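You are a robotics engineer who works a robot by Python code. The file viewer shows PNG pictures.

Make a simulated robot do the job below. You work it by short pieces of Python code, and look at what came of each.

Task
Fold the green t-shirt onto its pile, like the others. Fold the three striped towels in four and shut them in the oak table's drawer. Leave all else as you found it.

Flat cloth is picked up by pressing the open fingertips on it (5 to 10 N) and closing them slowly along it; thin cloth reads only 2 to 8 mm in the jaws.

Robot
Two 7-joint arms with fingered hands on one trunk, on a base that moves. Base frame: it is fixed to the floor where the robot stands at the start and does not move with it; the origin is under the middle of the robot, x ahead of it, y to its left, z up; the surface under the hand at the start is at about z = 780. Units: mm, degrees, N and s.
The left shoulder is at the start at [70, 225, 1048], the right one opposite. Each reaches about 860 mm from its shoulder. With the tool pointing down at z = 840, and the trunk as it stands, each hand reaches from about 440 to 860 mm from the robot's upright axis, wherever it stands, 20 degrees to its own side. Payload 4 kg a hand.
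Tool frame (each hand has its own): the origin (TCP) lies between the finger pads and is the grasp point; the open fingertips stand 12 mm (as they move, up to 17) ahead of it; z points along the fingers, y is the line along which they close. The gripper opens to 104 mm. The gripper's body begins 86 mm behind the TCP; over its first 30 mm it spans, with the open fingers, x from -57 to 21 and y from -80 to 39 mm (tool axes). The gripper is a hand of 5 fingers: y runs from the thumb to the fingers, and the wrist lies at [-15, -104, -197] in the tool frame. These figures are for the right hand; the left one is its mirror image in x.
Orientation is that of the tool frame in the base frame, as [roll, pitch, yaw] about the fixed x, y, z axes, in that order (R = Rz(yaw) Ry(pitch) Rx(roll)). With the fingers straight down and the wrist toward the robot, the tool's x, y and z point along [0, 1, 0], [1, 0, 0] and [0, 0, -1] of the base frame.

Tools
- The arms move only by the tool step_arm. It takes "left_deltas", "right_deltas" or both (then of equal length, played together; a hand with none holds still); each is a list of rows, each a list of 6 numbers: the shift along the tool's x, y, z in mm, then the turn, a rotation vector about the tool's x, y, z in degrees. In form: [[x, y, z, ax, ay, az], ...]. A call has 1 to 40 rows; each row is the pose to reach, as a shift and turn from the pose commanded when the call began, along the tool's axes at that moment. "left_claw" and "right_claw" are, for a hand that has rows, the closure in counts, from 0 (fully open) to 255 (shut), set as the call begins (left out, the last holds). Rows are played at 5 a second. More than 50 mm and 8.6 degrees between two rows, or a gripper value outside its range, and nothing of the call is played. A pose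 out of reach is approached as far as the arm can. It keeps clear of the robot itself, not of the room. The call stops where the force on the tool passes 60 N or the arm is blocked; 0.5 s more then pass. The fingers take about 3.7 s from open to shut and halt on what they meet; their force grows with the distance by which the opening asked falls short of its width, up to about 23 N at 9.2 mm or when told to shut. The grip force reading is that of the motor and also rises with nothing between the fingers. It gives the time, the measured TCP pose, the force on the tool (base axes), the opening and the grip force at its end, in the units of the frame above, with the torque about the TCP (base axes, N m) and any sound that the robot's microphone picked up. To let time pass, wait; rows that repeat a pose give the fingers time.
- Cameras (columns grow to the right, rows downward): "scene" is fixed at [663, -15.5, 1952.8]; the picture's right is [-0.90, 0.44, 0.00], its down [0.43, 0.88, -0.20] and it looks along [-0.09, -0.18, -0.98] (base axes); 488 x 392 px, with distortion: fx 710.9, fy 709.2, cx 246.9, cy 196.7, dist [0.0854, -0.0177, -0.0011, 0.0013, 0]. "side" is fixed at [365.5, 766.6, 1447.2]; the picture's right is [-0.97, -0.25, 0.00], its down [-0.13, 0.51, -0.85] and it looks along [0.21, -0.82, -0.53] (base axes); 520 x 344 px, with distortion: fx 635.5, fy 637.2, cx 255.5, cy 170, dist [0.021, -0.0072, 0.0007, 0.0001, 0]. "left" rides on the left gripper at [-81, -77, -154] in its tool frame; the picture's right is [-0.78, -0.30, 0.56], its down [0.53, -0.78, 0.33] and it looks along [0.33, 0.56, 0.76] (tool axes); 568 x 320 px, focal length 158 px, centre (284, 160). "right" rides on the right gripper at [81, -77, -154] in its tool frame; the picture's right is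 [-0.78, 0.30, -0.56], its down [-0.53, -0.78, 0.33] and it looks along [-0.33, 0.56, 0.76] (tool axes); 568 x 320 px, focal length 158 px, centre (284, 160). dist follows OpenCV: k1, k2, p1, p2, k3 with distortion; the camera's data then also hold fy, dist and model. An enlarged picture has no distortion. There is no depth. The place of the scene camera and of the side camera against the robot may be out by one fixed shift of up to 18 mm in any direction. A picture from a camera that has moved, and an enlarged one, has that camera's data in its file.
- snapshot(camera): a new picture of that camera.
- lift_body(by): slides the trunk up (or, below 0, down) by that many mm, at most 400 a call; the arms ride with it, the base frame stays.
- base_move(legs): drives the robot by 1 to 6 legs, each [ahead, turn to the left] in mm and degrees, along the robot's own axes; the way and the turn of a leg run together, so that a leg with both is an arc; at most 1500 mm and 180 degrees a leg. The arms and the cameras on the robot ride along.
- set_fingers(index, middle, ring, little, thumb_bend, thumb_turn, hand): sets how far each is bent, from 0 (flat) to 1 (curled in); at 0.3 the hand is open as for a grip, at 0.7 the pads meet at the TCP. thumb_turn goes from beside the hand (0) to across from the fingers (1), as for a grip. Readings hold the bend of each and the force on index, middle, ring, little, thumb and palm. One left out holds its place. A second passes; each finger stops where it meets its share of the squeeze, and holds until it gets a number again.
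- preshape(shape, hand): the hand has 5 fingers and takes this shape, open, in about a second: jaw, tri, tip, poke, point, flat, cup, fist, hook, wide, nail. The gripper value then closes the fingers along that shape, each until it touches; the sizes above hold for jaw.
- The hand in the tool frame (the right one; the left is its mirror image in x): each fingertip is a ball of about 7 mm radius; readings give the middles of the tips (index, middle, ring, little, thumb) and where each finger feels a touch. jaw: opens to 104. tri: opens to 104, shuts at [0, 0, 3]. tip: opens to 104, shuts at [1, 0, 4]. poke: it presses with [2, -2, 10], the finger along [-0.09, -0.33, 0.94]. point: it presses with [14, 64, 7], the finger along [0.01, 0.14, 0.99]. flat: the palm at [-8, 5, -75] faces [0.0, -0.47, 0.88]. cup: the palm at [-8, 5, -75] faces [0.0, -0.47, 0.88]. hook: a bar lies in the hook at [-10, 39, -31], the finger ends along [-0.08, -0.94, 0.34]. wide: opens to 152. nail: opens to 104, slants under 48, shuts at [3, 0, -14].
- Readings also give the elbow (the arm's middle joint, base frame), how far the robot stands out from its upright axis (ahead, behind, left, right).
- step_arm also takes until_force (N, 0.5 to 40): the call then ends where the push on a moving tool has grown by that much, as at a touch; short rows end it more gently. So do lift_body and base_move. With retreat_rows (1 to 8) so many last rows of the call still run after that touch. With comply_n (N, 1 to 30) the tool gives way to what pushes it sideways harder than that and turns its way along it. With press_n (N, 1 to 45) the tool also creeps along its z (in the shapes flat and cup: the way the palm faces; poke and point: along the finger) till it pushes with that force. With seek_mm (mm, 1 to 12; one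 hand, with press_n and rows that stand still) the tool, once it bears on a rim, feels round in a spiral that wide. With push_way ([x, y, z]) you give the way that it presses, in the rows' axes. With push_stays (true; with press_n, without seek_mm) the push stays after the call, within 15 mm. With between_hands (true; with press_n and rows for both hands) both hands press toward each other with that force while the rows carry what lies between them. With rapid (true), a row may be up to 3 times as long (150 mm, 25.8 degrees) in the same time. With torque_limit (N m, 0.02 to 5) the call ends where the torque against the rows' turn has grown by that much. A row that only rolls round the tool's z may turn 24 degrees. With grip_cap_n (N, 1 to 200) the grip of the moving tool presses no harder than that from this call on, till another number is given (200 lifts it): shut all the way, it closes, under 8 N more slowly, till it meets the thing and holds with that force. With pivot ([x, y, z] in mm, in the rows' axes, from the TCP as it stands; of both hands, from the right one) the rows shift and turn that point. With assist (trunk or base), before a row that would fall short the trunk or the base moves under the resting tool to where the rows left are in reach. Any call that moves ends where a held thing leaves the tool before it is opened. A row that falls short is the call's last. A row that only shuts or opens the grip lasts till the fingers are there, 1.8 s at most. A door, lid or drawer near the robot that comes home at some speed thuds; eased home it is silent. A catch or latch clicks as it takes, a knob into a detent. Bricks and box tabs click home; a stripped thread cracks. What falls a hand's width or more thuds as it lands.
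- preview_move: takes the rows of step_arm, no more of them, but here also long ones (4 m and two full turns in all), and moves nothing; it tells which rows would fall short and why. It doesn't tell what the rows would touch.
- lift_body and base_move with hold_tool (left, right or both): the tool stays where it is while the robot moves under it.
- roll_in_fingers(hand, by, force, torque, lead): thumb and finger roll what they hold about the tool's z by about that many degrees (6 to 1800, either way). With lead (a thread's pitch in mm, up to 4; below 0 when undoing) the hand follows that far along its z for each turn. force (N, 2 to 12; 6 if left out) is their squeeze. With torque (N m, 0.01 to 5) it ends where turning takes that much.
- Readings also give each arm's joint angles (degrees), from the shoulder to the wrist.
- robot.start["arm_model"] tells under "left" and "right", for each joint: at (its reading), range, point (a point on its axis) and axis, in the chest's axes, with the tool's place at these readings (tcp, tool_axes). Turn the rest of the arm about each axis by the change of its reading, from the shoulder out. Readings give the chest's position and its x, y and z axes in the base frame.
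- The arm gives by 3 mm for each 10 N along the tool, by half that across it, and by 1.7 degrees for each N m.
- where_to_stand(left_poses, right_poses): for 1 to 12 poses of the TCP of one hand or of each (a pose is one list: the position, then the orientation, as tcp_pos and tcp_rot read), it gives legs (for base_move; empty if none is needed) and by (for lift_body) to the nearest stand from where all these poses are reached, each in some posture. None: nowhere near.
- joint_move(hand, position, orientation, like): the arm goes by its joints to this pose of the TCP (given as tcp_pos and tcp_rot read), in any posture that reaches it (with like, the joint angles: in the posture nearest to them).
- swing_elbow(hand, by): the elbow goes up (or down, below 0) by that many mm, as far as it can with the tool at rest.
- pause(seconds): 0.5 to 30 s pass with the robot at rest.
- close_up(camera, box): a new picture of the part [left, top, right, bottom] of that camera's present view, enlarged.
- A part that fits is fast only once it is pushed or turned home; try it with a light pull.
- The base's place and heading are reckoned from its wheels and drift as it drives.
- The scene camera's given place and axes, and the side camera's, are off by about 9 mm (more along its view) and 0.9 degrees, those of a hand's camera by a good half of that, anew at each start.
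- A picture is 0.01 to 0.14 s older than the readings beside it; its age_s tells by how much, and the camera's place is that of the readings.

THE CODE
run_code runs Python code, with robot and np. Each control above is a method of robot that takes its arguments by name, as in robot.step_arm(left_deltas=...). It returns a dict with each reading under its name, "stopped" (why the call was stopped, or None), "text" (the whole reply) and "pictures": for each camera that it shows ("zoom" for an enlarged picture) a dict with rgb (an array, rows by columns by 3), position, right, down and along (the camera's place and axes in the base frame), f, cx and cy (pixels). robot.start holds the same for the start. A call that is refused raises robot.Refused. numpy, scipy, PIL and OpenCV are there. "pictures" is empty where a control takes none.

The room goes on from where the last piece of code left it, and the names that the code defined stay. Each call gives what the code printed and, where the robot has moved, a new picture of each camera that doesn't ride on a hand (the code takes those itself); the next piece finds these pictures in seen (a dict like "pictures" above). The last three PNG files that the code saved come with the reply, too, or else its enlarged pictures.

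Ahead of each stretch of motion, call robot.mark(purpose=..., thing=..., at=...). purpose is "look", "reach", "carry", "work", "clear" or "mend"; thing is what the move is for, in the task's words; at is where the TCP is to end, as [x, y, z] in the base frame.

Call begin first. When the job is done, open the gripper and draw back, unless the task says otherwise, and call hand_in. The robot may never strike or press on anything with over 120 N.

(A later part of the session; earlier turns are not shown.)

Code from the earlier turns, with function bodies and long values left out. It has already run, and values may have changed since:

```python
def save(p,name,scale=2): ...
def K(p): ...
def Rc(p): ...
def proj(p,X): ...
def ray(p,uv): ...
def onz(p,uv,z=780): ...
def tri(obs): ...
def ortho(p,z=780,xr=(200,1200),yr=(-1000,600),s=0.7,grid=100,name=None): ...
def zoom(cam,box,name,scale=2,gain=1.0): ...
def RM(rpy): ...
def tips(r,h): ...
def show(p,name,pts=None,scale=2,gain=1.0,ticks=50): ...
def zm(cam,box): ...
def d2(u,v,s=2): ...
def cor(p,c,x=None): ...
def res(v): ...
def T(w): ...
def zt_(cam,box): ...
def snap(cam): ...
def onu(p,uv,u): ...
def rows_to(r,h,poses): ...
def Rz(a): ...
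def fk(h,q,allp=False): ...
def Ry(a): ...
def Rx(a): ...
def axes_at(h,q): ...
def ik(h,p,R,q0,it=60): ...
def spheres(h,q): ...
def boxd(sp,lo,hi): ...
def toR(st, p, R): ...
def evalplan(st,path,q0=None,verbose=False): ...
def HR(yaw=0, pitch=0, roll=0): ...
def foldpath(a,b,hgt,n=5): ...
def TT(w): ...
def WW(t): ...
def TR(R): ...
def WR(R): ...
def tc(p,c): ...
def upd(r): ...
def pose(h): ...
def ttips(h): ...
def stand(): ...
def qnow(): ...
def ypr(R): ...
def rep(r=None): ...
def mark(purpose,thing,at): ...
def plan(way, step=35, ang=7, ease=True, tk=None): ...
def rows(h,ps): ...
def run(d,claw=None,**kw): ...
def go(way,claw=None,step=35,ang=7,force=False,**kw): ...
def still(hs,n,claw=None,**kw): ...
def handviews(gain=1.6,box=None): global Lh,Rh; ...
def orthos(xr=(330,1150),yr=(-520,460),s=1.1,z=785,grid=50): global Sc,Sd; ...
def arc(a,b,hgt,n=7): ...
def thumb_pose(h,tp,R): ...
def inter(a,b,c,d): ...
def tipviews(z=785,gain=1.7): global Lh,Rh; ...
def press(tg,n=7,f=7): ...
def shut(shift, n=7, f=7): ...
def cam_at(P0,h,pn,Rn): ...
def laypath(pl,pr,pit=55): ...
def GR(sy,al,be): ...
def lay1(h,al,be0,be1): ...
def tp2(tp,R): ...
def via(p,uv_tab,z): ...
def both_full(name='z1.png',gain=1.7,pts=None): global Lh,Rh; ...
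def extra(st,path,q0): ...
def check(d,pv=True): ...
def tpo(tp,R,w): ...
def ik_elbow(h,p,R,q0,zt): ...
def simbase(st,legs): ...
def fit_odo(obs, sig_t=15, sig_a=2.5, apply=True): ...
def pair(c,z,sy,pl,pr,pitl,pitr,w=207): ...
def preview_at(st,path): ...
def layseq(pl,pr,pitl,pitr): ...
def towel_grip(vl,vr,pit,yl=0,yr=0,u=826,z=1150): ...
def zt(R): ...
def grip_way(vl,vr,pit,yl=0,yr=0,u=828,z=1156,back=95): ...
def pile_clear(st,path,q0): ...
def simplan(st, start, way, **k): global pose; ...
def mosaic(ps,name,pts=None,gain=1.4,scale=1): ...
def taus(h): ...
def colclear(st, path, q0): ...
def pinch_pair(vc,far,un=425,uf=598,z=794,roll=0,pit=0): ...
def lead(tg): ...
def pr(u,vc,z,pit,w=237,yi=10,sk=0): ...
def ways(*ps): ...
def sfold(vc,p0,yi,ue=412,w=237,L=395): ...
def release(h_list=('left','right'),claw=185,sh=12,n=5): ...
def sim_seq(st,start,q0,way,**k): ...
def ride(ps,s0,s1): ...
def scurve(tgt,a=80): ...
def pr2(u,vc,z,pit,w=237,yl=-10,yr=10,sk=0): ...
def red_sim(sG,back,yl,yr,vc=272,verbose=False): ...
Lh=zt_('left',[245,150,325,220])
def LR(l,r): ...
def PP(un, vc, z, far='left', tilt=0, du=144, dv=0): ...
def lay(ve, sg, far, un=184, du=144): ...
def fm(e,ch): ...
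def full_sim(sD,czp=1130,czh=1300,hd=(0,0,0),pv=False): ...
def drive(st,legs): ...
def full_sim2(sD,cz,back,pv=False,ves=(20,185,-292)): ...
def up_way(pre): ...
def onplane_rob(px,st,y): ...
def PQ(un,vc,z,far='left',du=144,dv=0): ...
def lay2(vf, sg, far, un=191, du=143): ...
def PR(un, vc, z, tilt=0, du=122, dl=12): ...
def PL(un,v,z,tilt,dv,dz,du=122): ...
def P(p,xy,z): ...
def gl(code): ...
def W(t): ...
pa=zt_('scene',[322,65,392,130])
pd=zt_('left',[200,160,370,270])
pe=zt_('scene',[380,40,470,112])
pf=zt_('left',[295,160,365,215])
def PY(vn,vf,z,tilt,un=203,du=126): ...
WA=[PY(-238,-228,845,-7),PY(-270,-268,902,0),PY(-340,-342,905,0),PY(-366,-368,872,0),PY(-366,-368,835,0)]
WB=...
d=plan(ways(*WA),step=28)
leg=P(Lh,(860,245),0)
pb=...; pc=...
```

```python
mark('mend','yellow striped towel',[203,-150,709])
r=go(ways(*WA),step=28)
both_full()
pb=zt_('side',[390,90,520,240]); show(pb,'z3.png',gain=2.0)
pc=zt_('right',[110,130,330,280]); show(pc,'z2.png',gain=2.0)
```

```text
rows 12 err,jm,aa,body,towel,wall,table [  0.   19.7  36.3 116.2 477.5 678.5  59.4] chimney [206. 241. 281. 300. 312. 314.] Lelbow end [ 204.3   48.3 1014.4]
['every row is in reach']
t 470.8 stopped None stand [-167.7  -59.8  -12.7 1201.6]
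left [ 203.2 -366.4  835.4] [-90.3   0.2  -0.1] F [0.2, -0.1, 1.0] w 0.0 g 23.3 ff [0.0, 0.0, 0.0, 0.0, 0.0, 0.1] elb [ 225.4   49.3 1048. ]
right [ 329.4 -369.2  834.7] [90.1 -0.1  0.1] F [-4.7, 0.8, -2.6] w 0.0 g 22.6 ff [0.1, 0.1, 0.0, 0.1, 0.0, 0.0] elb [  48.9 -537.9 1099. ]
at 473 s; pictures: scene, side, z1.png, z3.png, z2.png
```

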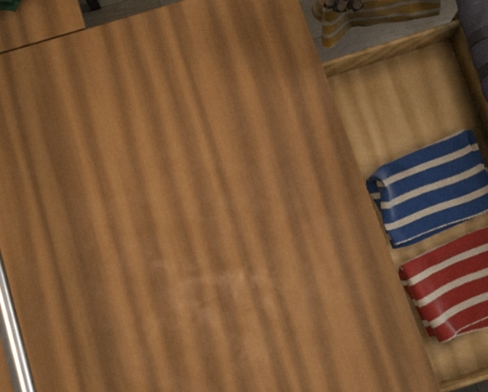

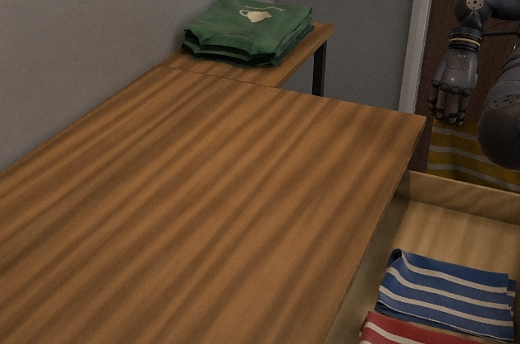

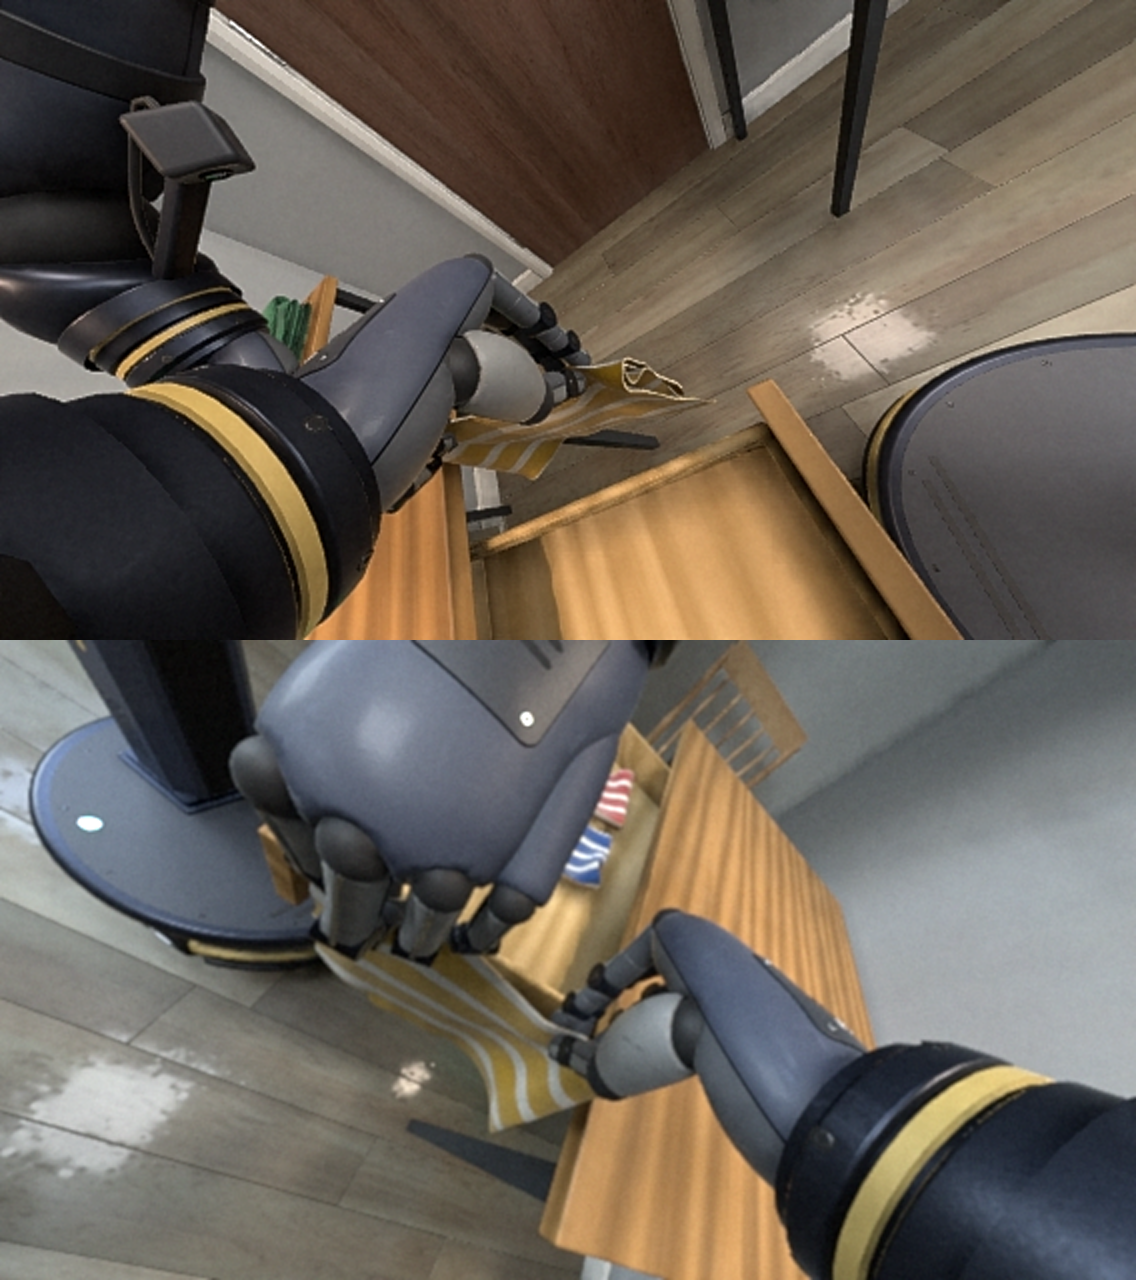

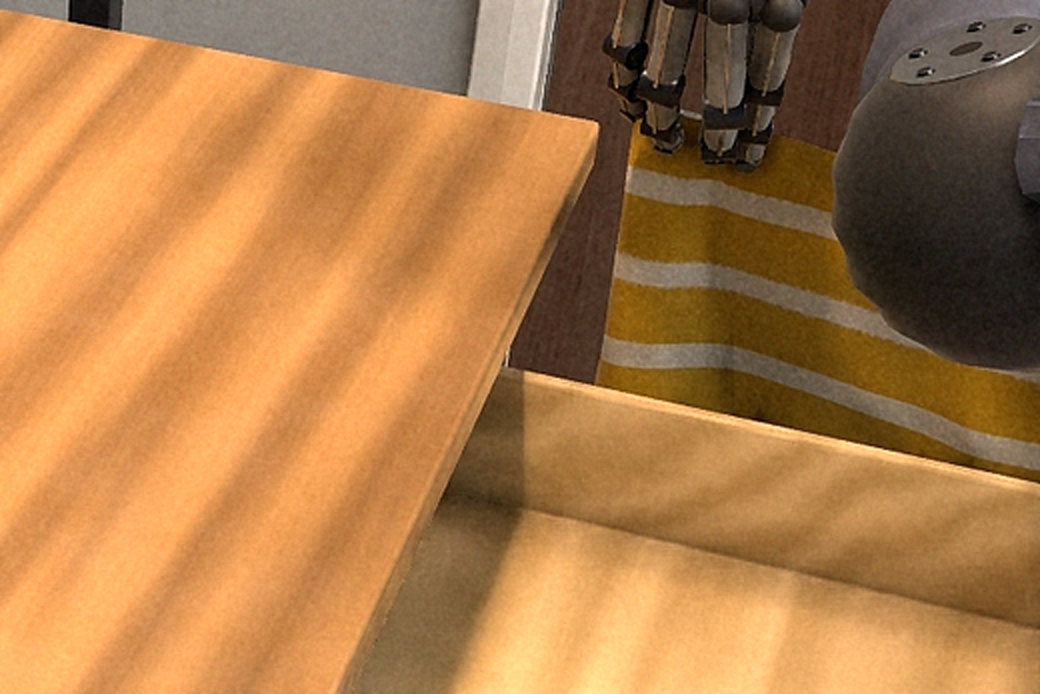

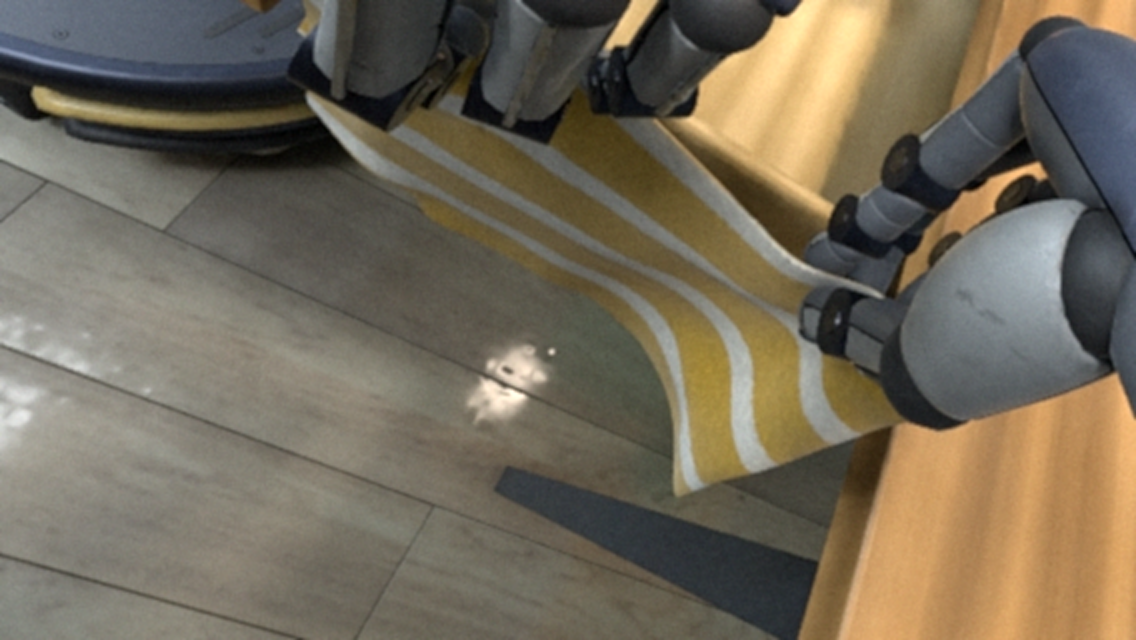

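```python
WB=[PY(-335,-335,824,-4),PY(-290,-288,818,-9),PY(-252,-248,800,-15),PY(-224,-218,770,-20),PY(-204,-197,745,-23)]
r=go(ways(*WB),step=22)
pa=zt_('scene',[315,10,488,150]); show(pa,'z1.png',gain=1.8)
pc=zt_('right',[100,130,330,280]); show(pc,'z2.png',gain=2.0)
pd=zt_('left',[200,110,390,270]); show(pd,'z3.png',gain=2.2)
```

```text
rows 11 err,jm,aa,body,towel,wall,table [  0.   23.7  40.  134.5 510.5 689.9  23.6] chimney [310. 305. 299. 293. 279. 257. 236. 218. 205. 196. 192.] Lelbow end [ 191.6  254.8 1005.1]
['every row is in reach']
t 475.3 stopped None stand [-167.9  -59.1  -12.7 1201.9]
left [ 202.5 -202.4  745.2] [-90.   23.    0.1] F [1.8, -1.8, -0.1] w 0.0 g 23.3 ff [0.0, 0.1, 0.0, 0.0, 0.1, 0.1] elb [ 193.1  255.8 1008. ]
right [ 328.7 -195.7  745.6] [ 90.2 -23.   -0.1] F [-1.5, -0.3, -2.8] w 0.0 g 22.8 ff [0.1, 0.0, 0.0, 0.1, 0.0, 0.0] elb [ 131.4 -415.2 1076. ]
at 476 s; pictures: scene, side, z1.png, z2.png, z3.png
```

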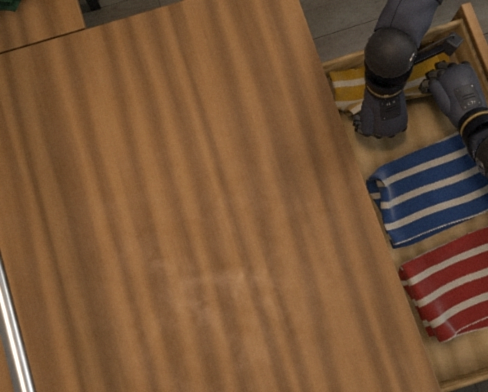

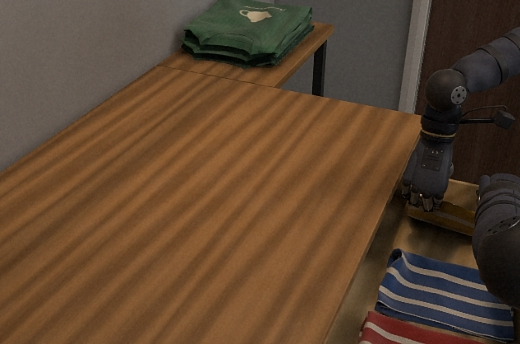

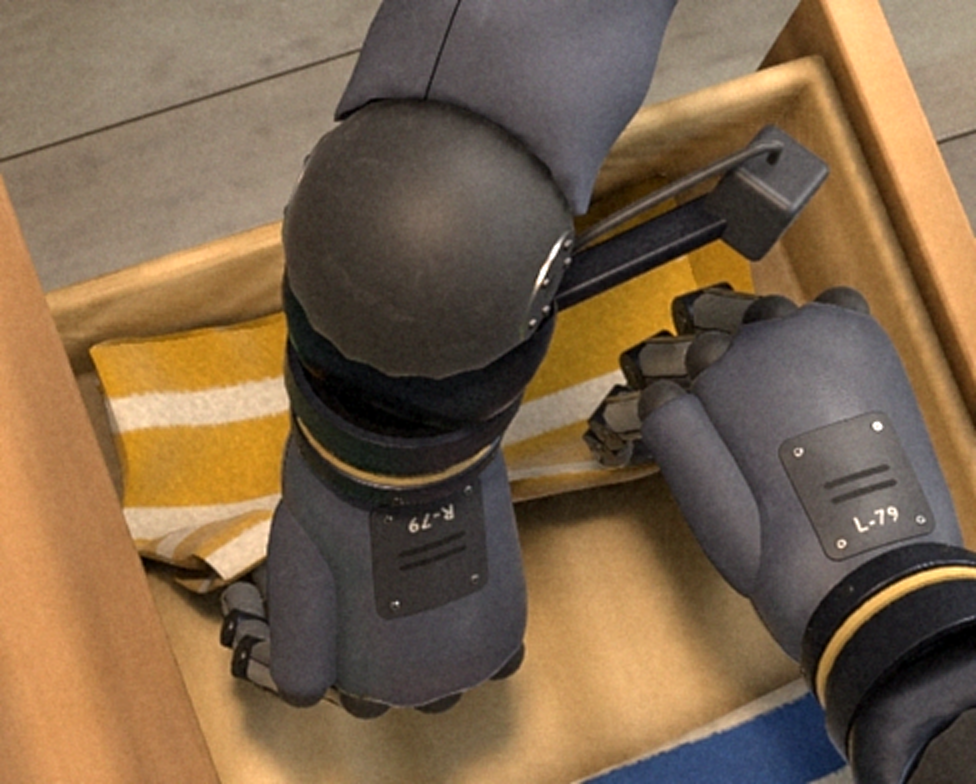

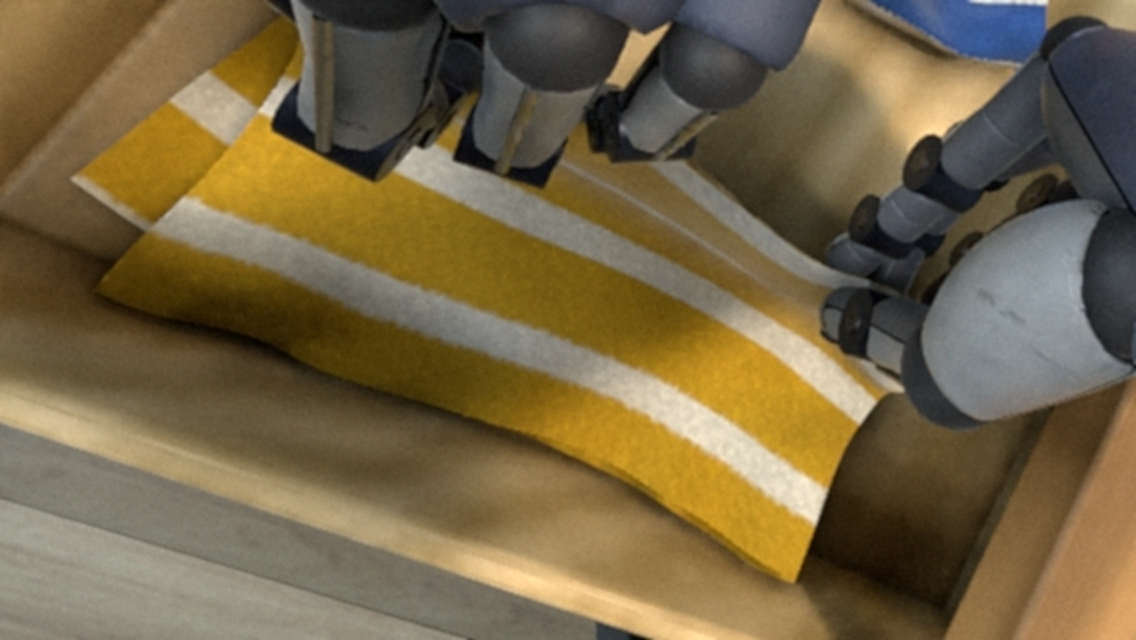

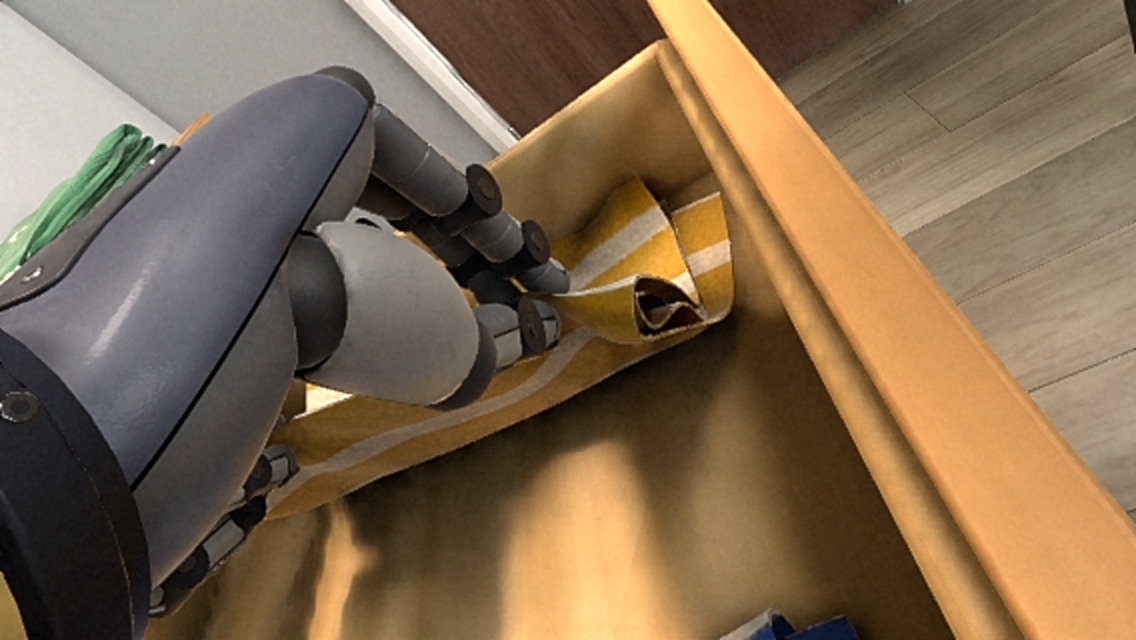

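```python
mark('carry','yellow striped towel',[203,-150,709])
WC=[PY(-175,-166,722,-26),PY(-151,-140,709,-27)]
r=go(ways(*WC),step=18)
pa=zt_('scene',[315,20,488,160]); show(pa,'z1.png',gain=1.8)
pc=zt_('right',[100,130,330,280]); show(pc,'z2.png',gain=2.0)
pd=zt_('left',[200,100,390,260]); show(pd,'z3.png',gain=2.2)
```

```text
rows 5 err,jm,aa,body,towel,wall,table [  0.   24.3  40.4 139.  549.8 701.   20. ] chimney [191. 192. 193. 190. 187.] Lelbow end [ 209.9  267.7 1039. ]
['every row is in reach']
t 477.3 stopped None stand [-168.   -59.3  -12.7 1201. ]
left [ 203.2 -151.8  709. ] [-89.9  26.8  -0.1] F [0.8, 0.3, -0.2] w 0.0 g 23.0 ff [0.1, 0.1, 0.0, 0.1, 0.0, 0.0] elb [ 210.5  266.9 1039. ]
right [ 329.4 -139.8  709.1] [ 90.  -27.1   0. ] F [-3.3, -0.6, -1.5] w 0.0 g 22.8 ff [0.1, 0.0, 0.0, 0.0, 0.1, 0.1] elb [ 144.7 -344.9 1058. ]
at 477 s; pictures: scene, side, z1.png, z2.png, z3.png
```

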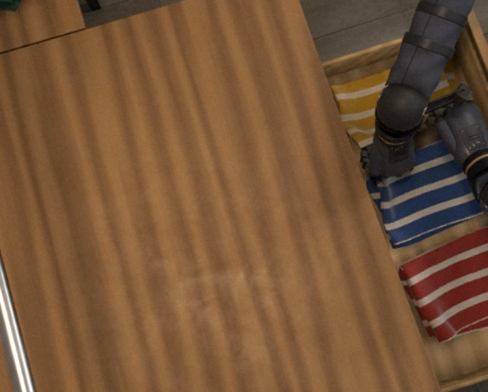

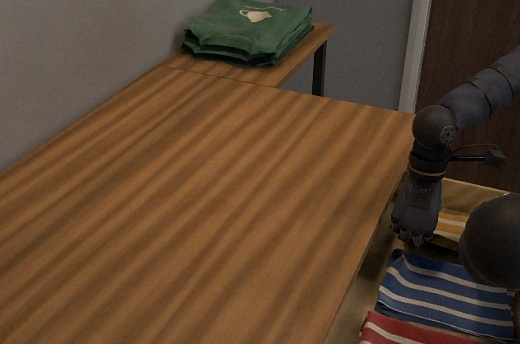

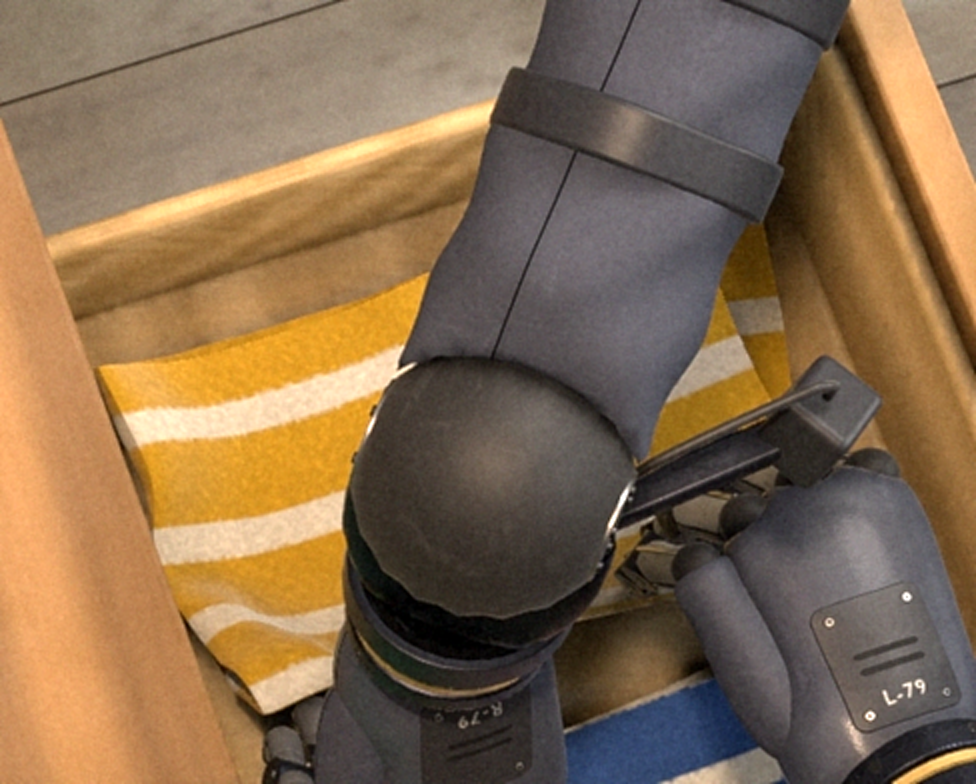

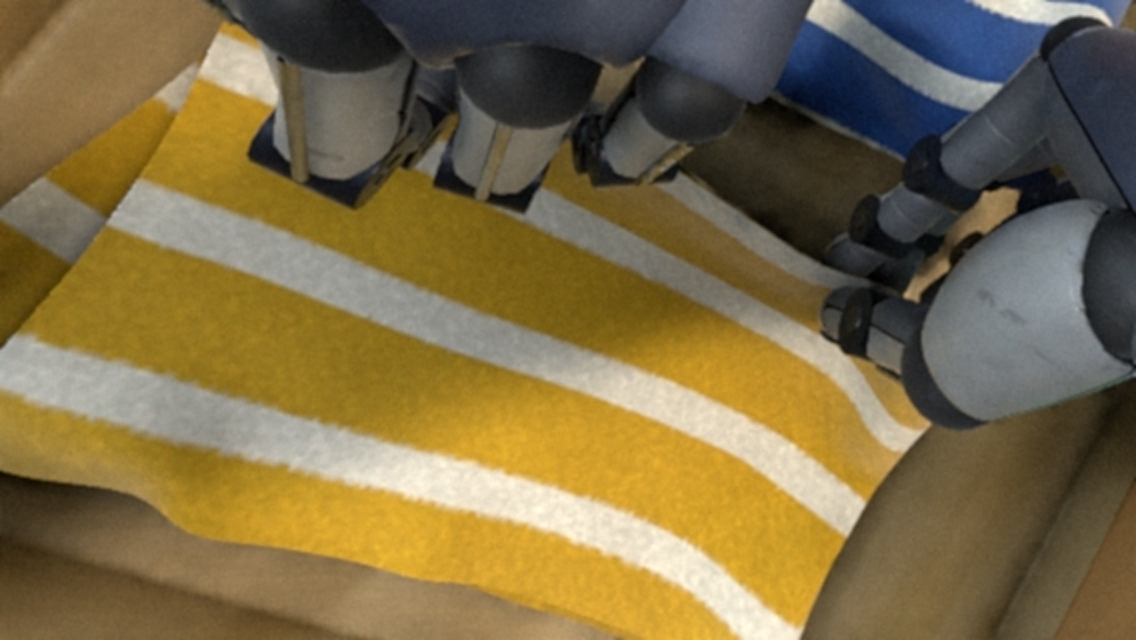

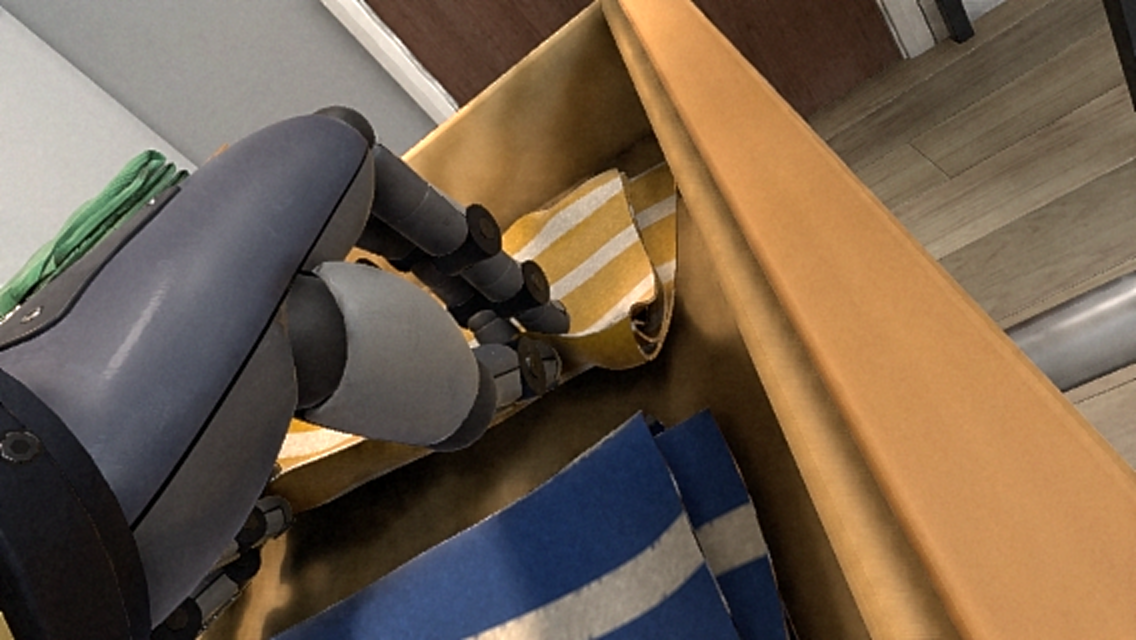

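```python
s0=stand(); st={h:pose(h) for h in('left','right')}
w1=ways(PY(-126,-114,732,-25),PY(-112,-110,818,-12))
e,ch,q1,end1,d=sim_seq(s0,st,qnow(),w1); print('retreat',e,ch)
for vp,y0,p0,y1,p1 in [(-240,20,35,5,58),(-240,35,35,10,58),(-270,20,40,0,60),(-200,35,35,15,58),(-240,10,45,0,60)]:
    Lr=([260,90,890],HR(-50,10))
    w2=ways(LR(([215,-20,865],HR(-75,5)),([300,-215,850],HR(70,0))),LR(([240,55,885],HR(-60,8)),([150,vp-20,830],HR(45,20))),LR(Lr,([68,vp,790],HR(y0,p0))),LR(Lr,([72,vp,722],HR(y0,p0))))
    e,ch,q2,end2,d=sim_seq(s0,end1,q1,w2); print((vp,y0,p0),'to front',e,ch,np.round(q2['right']))
    w3=ways(LR(Lr,([92,vp,720],HR(y0,p0))),LR(Lr,([250,vp,716],HR((y0+y1)/2,(p0+p1)/2+4))),LR(Lr,([396,vp,712],HR(y1,p1))))
    e,ch,q3,end3,d=sim_seq(s0,end2,q2,w3); print('      push',e,ch,np.round(q3['right']))
```

```text
retreat [  0.  23.  40. 141. 510. 701.  20.] 125.0
(-240, 20, 35) to front [  0.   8.  48.  57. 513. 622.  88.] -25.0 [-45.  25. -16. 114. -33.  10.  37.]
      push [  0.   8. 280.  61. 620. 689.  17.] -25.0 [  4.  -8.  -4.  60. -28.  31.  17.]
(-240, 35, 35) to front [  0.   8.  48.  97. 513. 621.  89.] -25.0 [-34.  44. -28. 112. -15.  12.  29.]
      push [  0.   8. 293.  98. 620. 687.  15.] -25.0 [  6.   0. -16.  59. -13.  31.  14.]
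(-270, 20, 40) to front [  0.   8.  48.  83. 512. 613.  88.] -25.0 [-44.  30. -15. 110.  -9.  19.  18.]
      push [  0.   8. 294.  86. 620. 691.  21.] -25.0 [ 5. -4. -9. 58. -7. 33.  3.]
(-200, 35, 35) to front [  0.   8.  49.  60. 513. 636.  89.] -25.0 [-34.  38. -30. 114. -31.   9.  40.]
      push [  0.   8. 275.  76. 620. 686.  13.] -25.0 [  7.  -3. -14.  58. -26.  32.  22.]
(-240, 10, 45) to front [  0.   8.  48.  32. 513. 622.  89.] -25.0 [-49.   6.  -6. 107. -31.  28.  26.]
      push [  0.   8. 270.  38. 620. 691.  21.] -25.0 [  4. -11.  -2.  58. -20.  35.   7.]
at 477 s; pictures: none, as the robot has not moved
```

```python
vp,y0,p0,y1,p1=-245,35,35,10,60
for Lr in [([300,-20,880],HR(-70,0)),([340,0,880],HR(-65,0)),([380,20,880],HR(-60,0)),([330,-40,870],HR(-75,0)),([300,20,870],HR(-50,0)),([350,60,870],HR(-45,5))]:
    w2=ways(LR(([215,-50,860],HR(-82,4)),([310,-225,850],HR(75,0))),LR(((np.array(Lr[0])+[215,-50,860])/2,HR(-75,0)),([160,vp-30,830],HR(50,20))),LR(Lr,([70,vp,790],HR(y0,p0))),LR(Lr,([72,vp,722],HR(y0,p0))))
    e,ch,q2,end2,d=sim_seq(s0,end1,q1,w2); print(Lr[0],ypr(Lr[1]),'to front',e,ch,np.round(q2['left']),extra(s0,d,q1)[-1][1])
    w3=ways(LR(Lr,([92,vp,720],HR(y0,p0))),LR(Lr,([250,vp,716],HR((y0+y1)/2,(p0+p1)/2+4))),LR(Lr,([396,vp,712],HR(y1,p1))))
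    e,ch,q3,end3,d=sim_seq(s0,end2,q2,w3); print('      push',e,ch,np.round(q3['right']))
```

```text
[300, -20, 880] [-70.  -0.   0.] to front [  0.  14.  49. 102. 511. 616.  88.] 76.0 [ 65.  59. -85. 120.  68. -46.   6.] [ 176.2  372.9 1123.9]
      push [  0.  24. 212. 110. 548. 688.  17.] 76.0 [ 10.   7. -30.  57.  13.  34.  -1.]
[340, 0, 880] [-65.  -0.   0.] to front [  0.  14.  50. 102. 511. 616.  88.] 73.0 [ 66.  60. -84. 114.  71. -44.   3.] [ 174.7  376.  1129. ]
      push [  0.  30. 231. 110. 519. 688.  17.] 73.0 [ 10.   7. -30.  57.  13.  34.  -1.]
[380, 20, 880] [-60.  -0.   0.] to front [  0.  14.  50. 102. 490. 616.  88.] 71.0 [ 67.  60. -84. 107.  74. -44.   2.] [ 176.3  375.6 1132.6]
      push [  0.  30. 255. 110. 491. 657.  17.] 74.0 [ 10.   7. -30.  57.  13.  34.  -1.]
[330, -40, 870] [-75.  -0.   0.] to front [  0.  14.  50. 102. 511. 616.  88.] 77.0 [ 67.  53. -85. 110.  76. -45.  -6.] [ 197.6  346.9 1117.7]
      push [  0.  30. 188. 110. 516. 688.  17.] 109.0 [ 10.   7. -30.  57.  13.  34.  -1.]
[300, 20, 870] [-50.  -0.   0.] to front [  0.  14.  49. 102. 511. 616.  88.] 41.0 [ 59.  65. -82. 126.  48. -49.  33.] [ 145.7  399.1 1122.1]
      push [  0.  18. 244. 110. 583. 688.  17.] 40.0 [ 10.   7. -30.  57.  13.  34.  -1.]
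[350, 60, 870] [-45.   5.   0.] to front [  0.  13.  50. 102. 511. 616.  88.] 19.0 [ 58.  70. -82. 120.  49. -38.  30.] [ 125.2  417.2 1135.1]
      push [  0.  24. 292. 110. 556. 688.  17.] 18.0 [ 10.   7. -30.  57.  13.  34.  -0.]
at 477 s; pictures: none, as the robot has not moved
```

```python
w1=ways(PY(-128,-116,734,-25),LR(([206,-114,800],HR(-90,14)),([331,-122,800],HR(90,-14))),LR(([225,-80,850],HR(-86,5)),([325,-225,850],HR(78,0))))
d=plan(w1,step=30); ok=check(d)
if ok:
    mark('clear','yellow striped towel',[325,-225,850])
    tg=PY(-150,-138,712,-27)
    r=run({h:[tg[h]] for h in tg},claw=190); rep(r)
    d=plan(w1,step=30); r=run(d,claw=150); rep(r)
    orthos(xr=(100,460),yr=(-350,320),s=1.6,z=695)
    both_full()
```

```text
rows 8 err,jm,aa,body,towel,wall,table [  0.   21.2  40.1 141.6 512.9 699.6  20. ] chimney [169. 151. 132. 127. 121. 118. 115. 113.] Lelbow end [ 196.   343.1 1104.9]
['every row is in reach']
t 478.0 stopped None stand [-168.   -59.   -12.7 1201. ]
left [ 202.1 -150.1  711.9] [-90.   27.2   0.1] F [-1.2, -2.0, 1.0] w 14.0 g 0.0 ff [0.0, 0.1, 0.1, 0.1, 0.1, 0.0] elb [ 208.8  270.7 1039. ]
right [ 328.8 -138.3  712.1] [ 89.9 -27.1   0. ] F [-2.0, -3.1, -3.5] w 16.6 g 0.0 ff [0.0, 0.0, 0.1, 0.1, 0.0, 0.0] elb [ 144.9 -346.  1059. ]
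t 480.7 stopped None stand [-168.2  -59.5  -12.7 1202.1]
left [225.  -80.3 850.2] [-86.1   4.9   0.1] F [-1.4, 1.0, 0.4] w 42.2 g 0.0 ff [0.1, 0.0, 0.0, 0.0, 0.0, 0.1] elb [ 200.8  341.3 1114. ]
right [ 324.9 -225.5  850. ] [77.9  0.2  0.2] F [-2.8, 0.2, -2.8] w 41.8 g 0.0 ff [0.0, 0.0, 0.0, 0.0, 0.0, 0.0] elb [  72.3 -514.6 1093. ]
at 481 s; pictures: scene, side, o1.png, o2.png, z1.png
```

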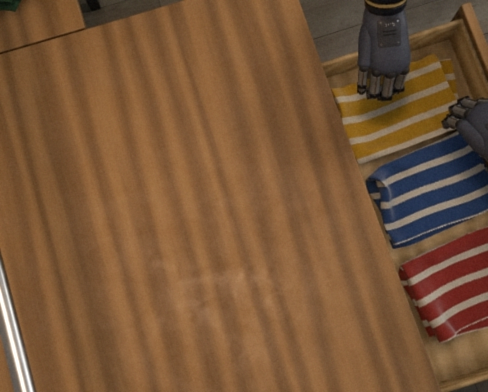

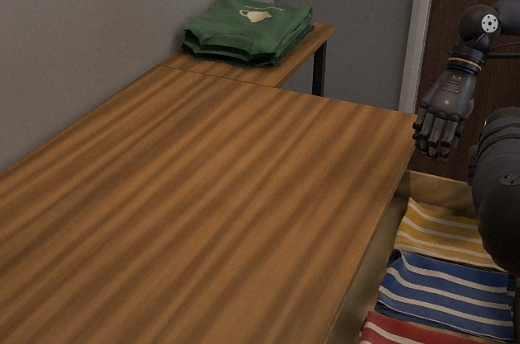

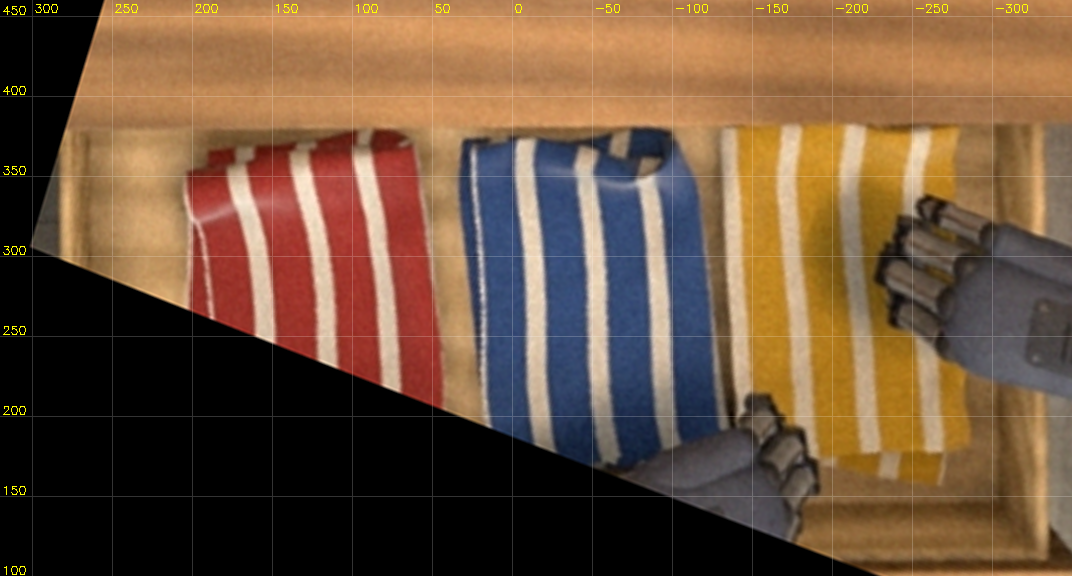

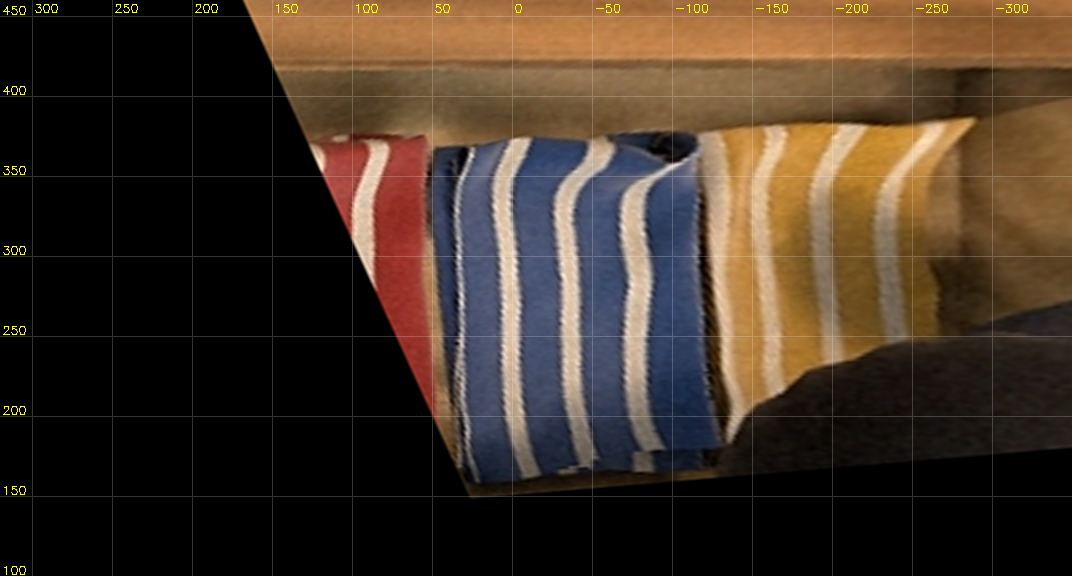

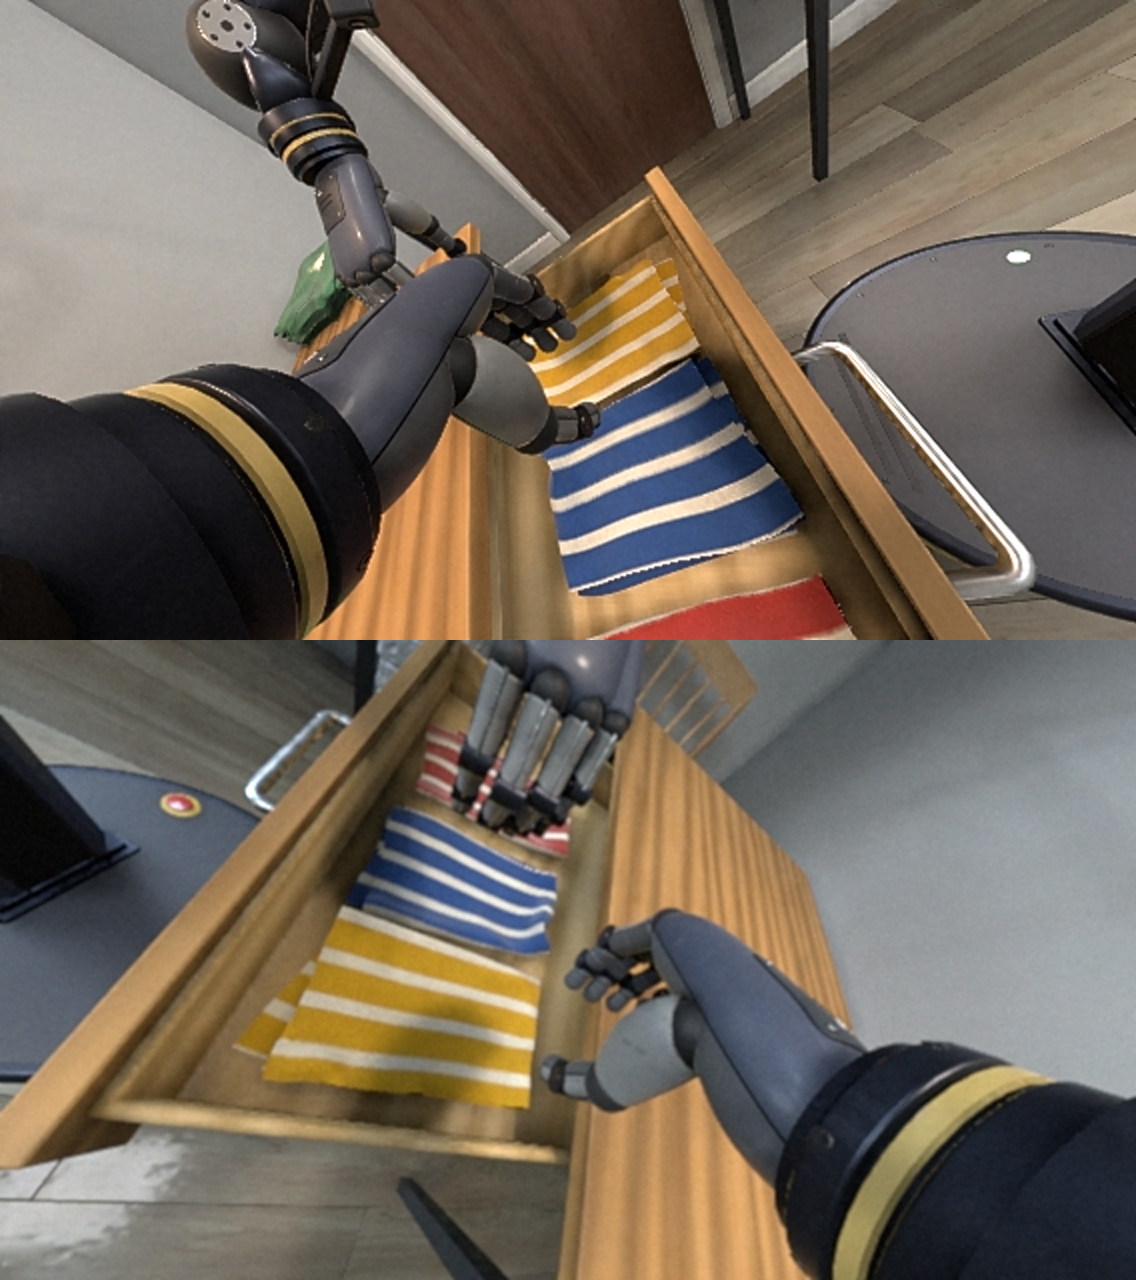

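```python
pb=zt_('side',[350,180,520,344]); show(pb,'z1.png',gain=2.0)
pa=zt_('scene',[320,45,488,345]); show(pa,'z2.png',gain=1.9)
pg=zt_('side',[170,0,330,90]); show(pg,'z3.png',gain=1.8)
```

```text
at 481 s; pictures: z1.png, z2.png, z3.png
```

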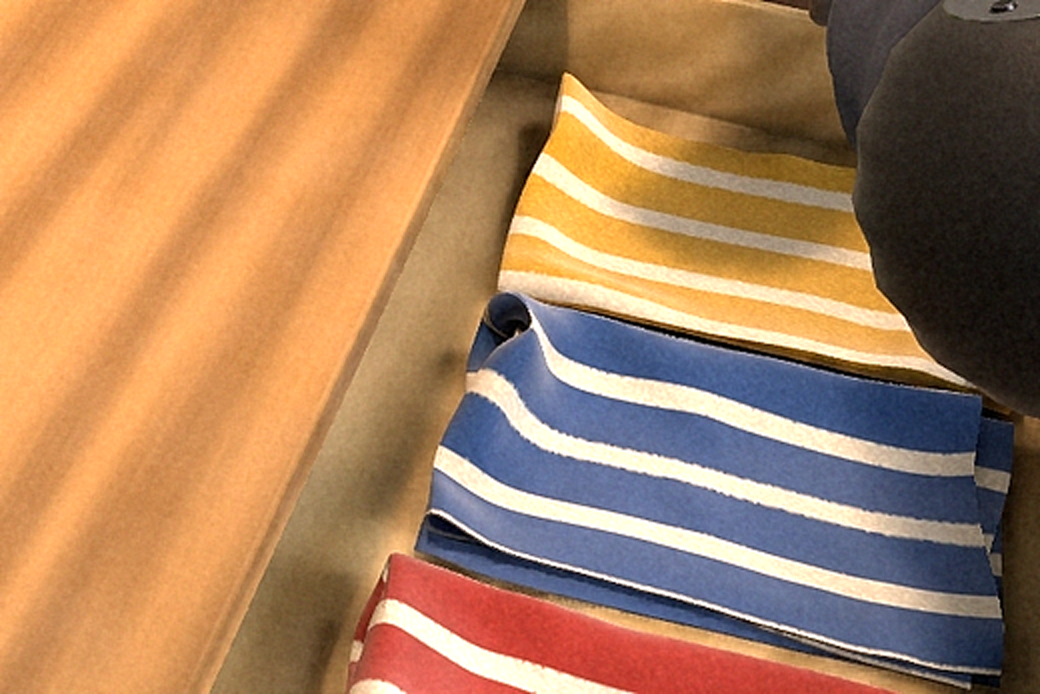

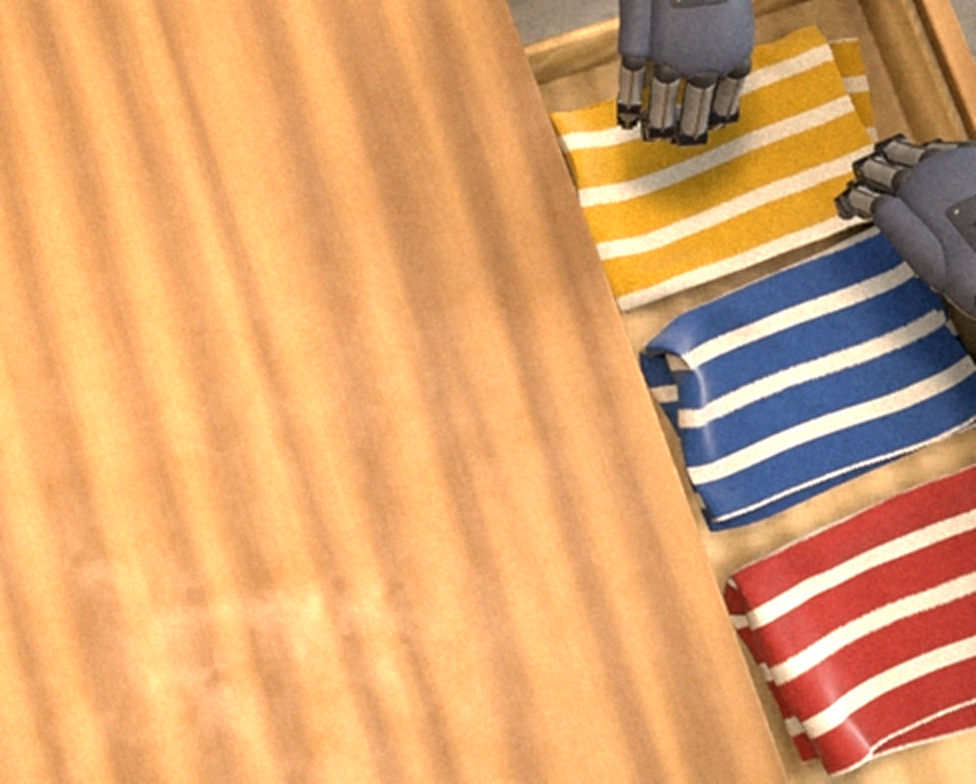

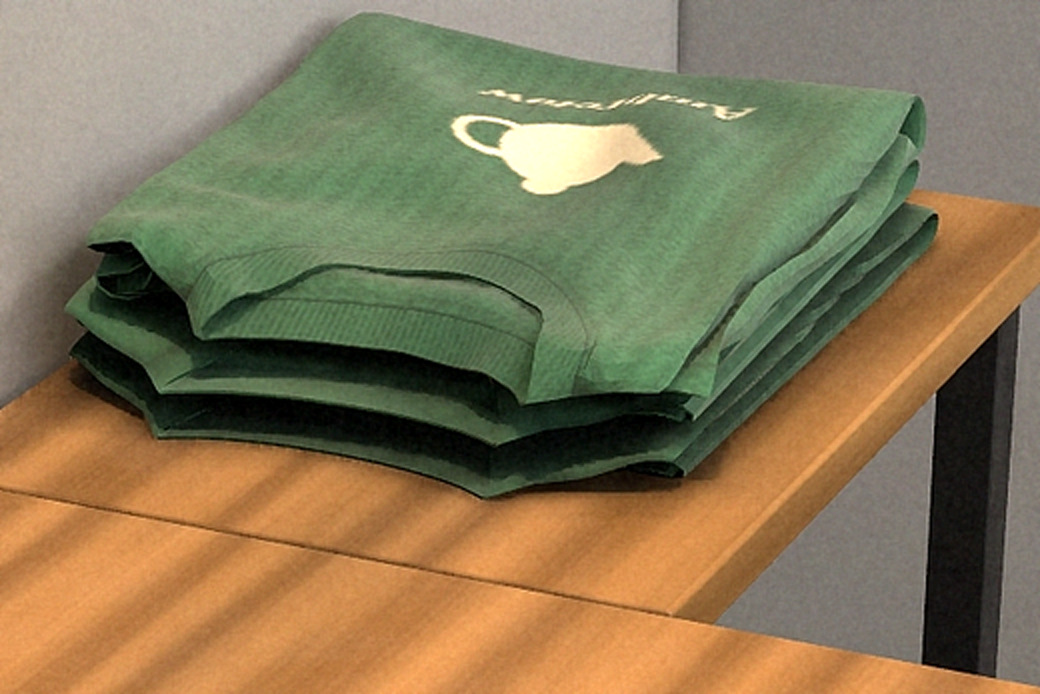

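```python
print('yellow corner',tri([(pa,d2(552,113)),(pb,d2(567,73))]))
print('blue loop',tri([(pa,d2(678,352)),(pb,d2(530,312))]))
print('blue near fold',tri([(pb,d2(980,396)),(Lh,d2(692,358))]))
print('red far fold',tri([(pa,d2(735,578)),(pb,d2(391,554))]))
s0=stand(); st={h:pose(h) for h in('left','right')}
vp,y0,p0,y1,p1=-245,35,35,10,60
for Lr in [([330,-50,872],HR(-78,2)),([380,-60,875],HR(-78,2)),([300,-70,865],HR(-80,2))]:
    Lm=(np.array(Lr[0])+st['left'][0])/2
    w2=ways(LR((Lm,HR(-82,3)),([175,vp-25,835],HR(52,20))),LR(Lr,([78,vp,800],HR(y0+2,p0-2))),LR(Lr,([70,vp,724],HR(y0,p0))))
    e,ch,q2,end2,d=sim_seq(s0,st,qnow(),w2); print(Lr[0],'to front',e,ch,np.round(q2['left']),np.round(q2['right']),extra(s0,d,qnow())[-1][1])
    w3=ways(LR(Lr,([92,vp,720],HR(y0,p0))),LR(Lr,([250,vp,716],HR((y0+y1)/2,(p0+p1)/2+4))),LR(Lr,([396,vp,712],HR(y1,p1))))
    e,ch,q3,end3,d3=sim_seq(s0,end2,q2,w3); print('      push',e,ch,np.round(q3['right']))
```

```text
yellow corner (array([ 382.2, -275.8,  703.5]), [0.9000404273030043, 0.9000404273029972])
blue loop (array([356.8, -88.6, 709.7]), [0.6938883730712697, 0.693888373071273])
blue near fold (array([ 178.4, -122.3,  699.7]), [2.753986467382397, 2.7539864673823016])
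red far fold (array([371.6,  66.2, 706.5]), [1.3207810923409162, 1.3207810923408219])
[330, -50, 872] to front [  0.  13.  79. 102. 514. 618. 123.] 115.0 [ 70.  52. -90. 109.  80. -41. -11.] [-31.  49. -34. 112.  13.  13.   4.] [ 203.8  342.4 1128.2]
      push [  0.  30. 181. 110. 514. 688.  17.] 115.0 [ 10.   7. -31.  56.  14.  35.  -1.]
[380, -60, 875] to front [  0.  13.  77. 102. 468. 618. 123.] 118.0 [ 72.  47. -89.  97.  89. -42. -20.] [-31.  49. -34. 112.  13.  13.   4.] [ 221.3  317.3 1127.7]
      push [  0.  30. 179. 110. 468. 662.  17.] 146.0 [ 10.   7. -31.  56.  14.  35.  -1.]
[300, -70, 865] to front [  0.  13.  78. 102. 540. 618. 123.] 117.0 [ 69.  50. -90. 113.  74. -41.  -5.] [-31.  49. -34. 112.  13.  13.   4.] [ 207.5  333.8 1119.3]
      push [  0.  30. 160. 110. 540. 688.  17.] 124.0 [ 10.   7. -31.  56.  14.  35.  -1.]
at 481 s; pictures: none, as the robot has not moved
```

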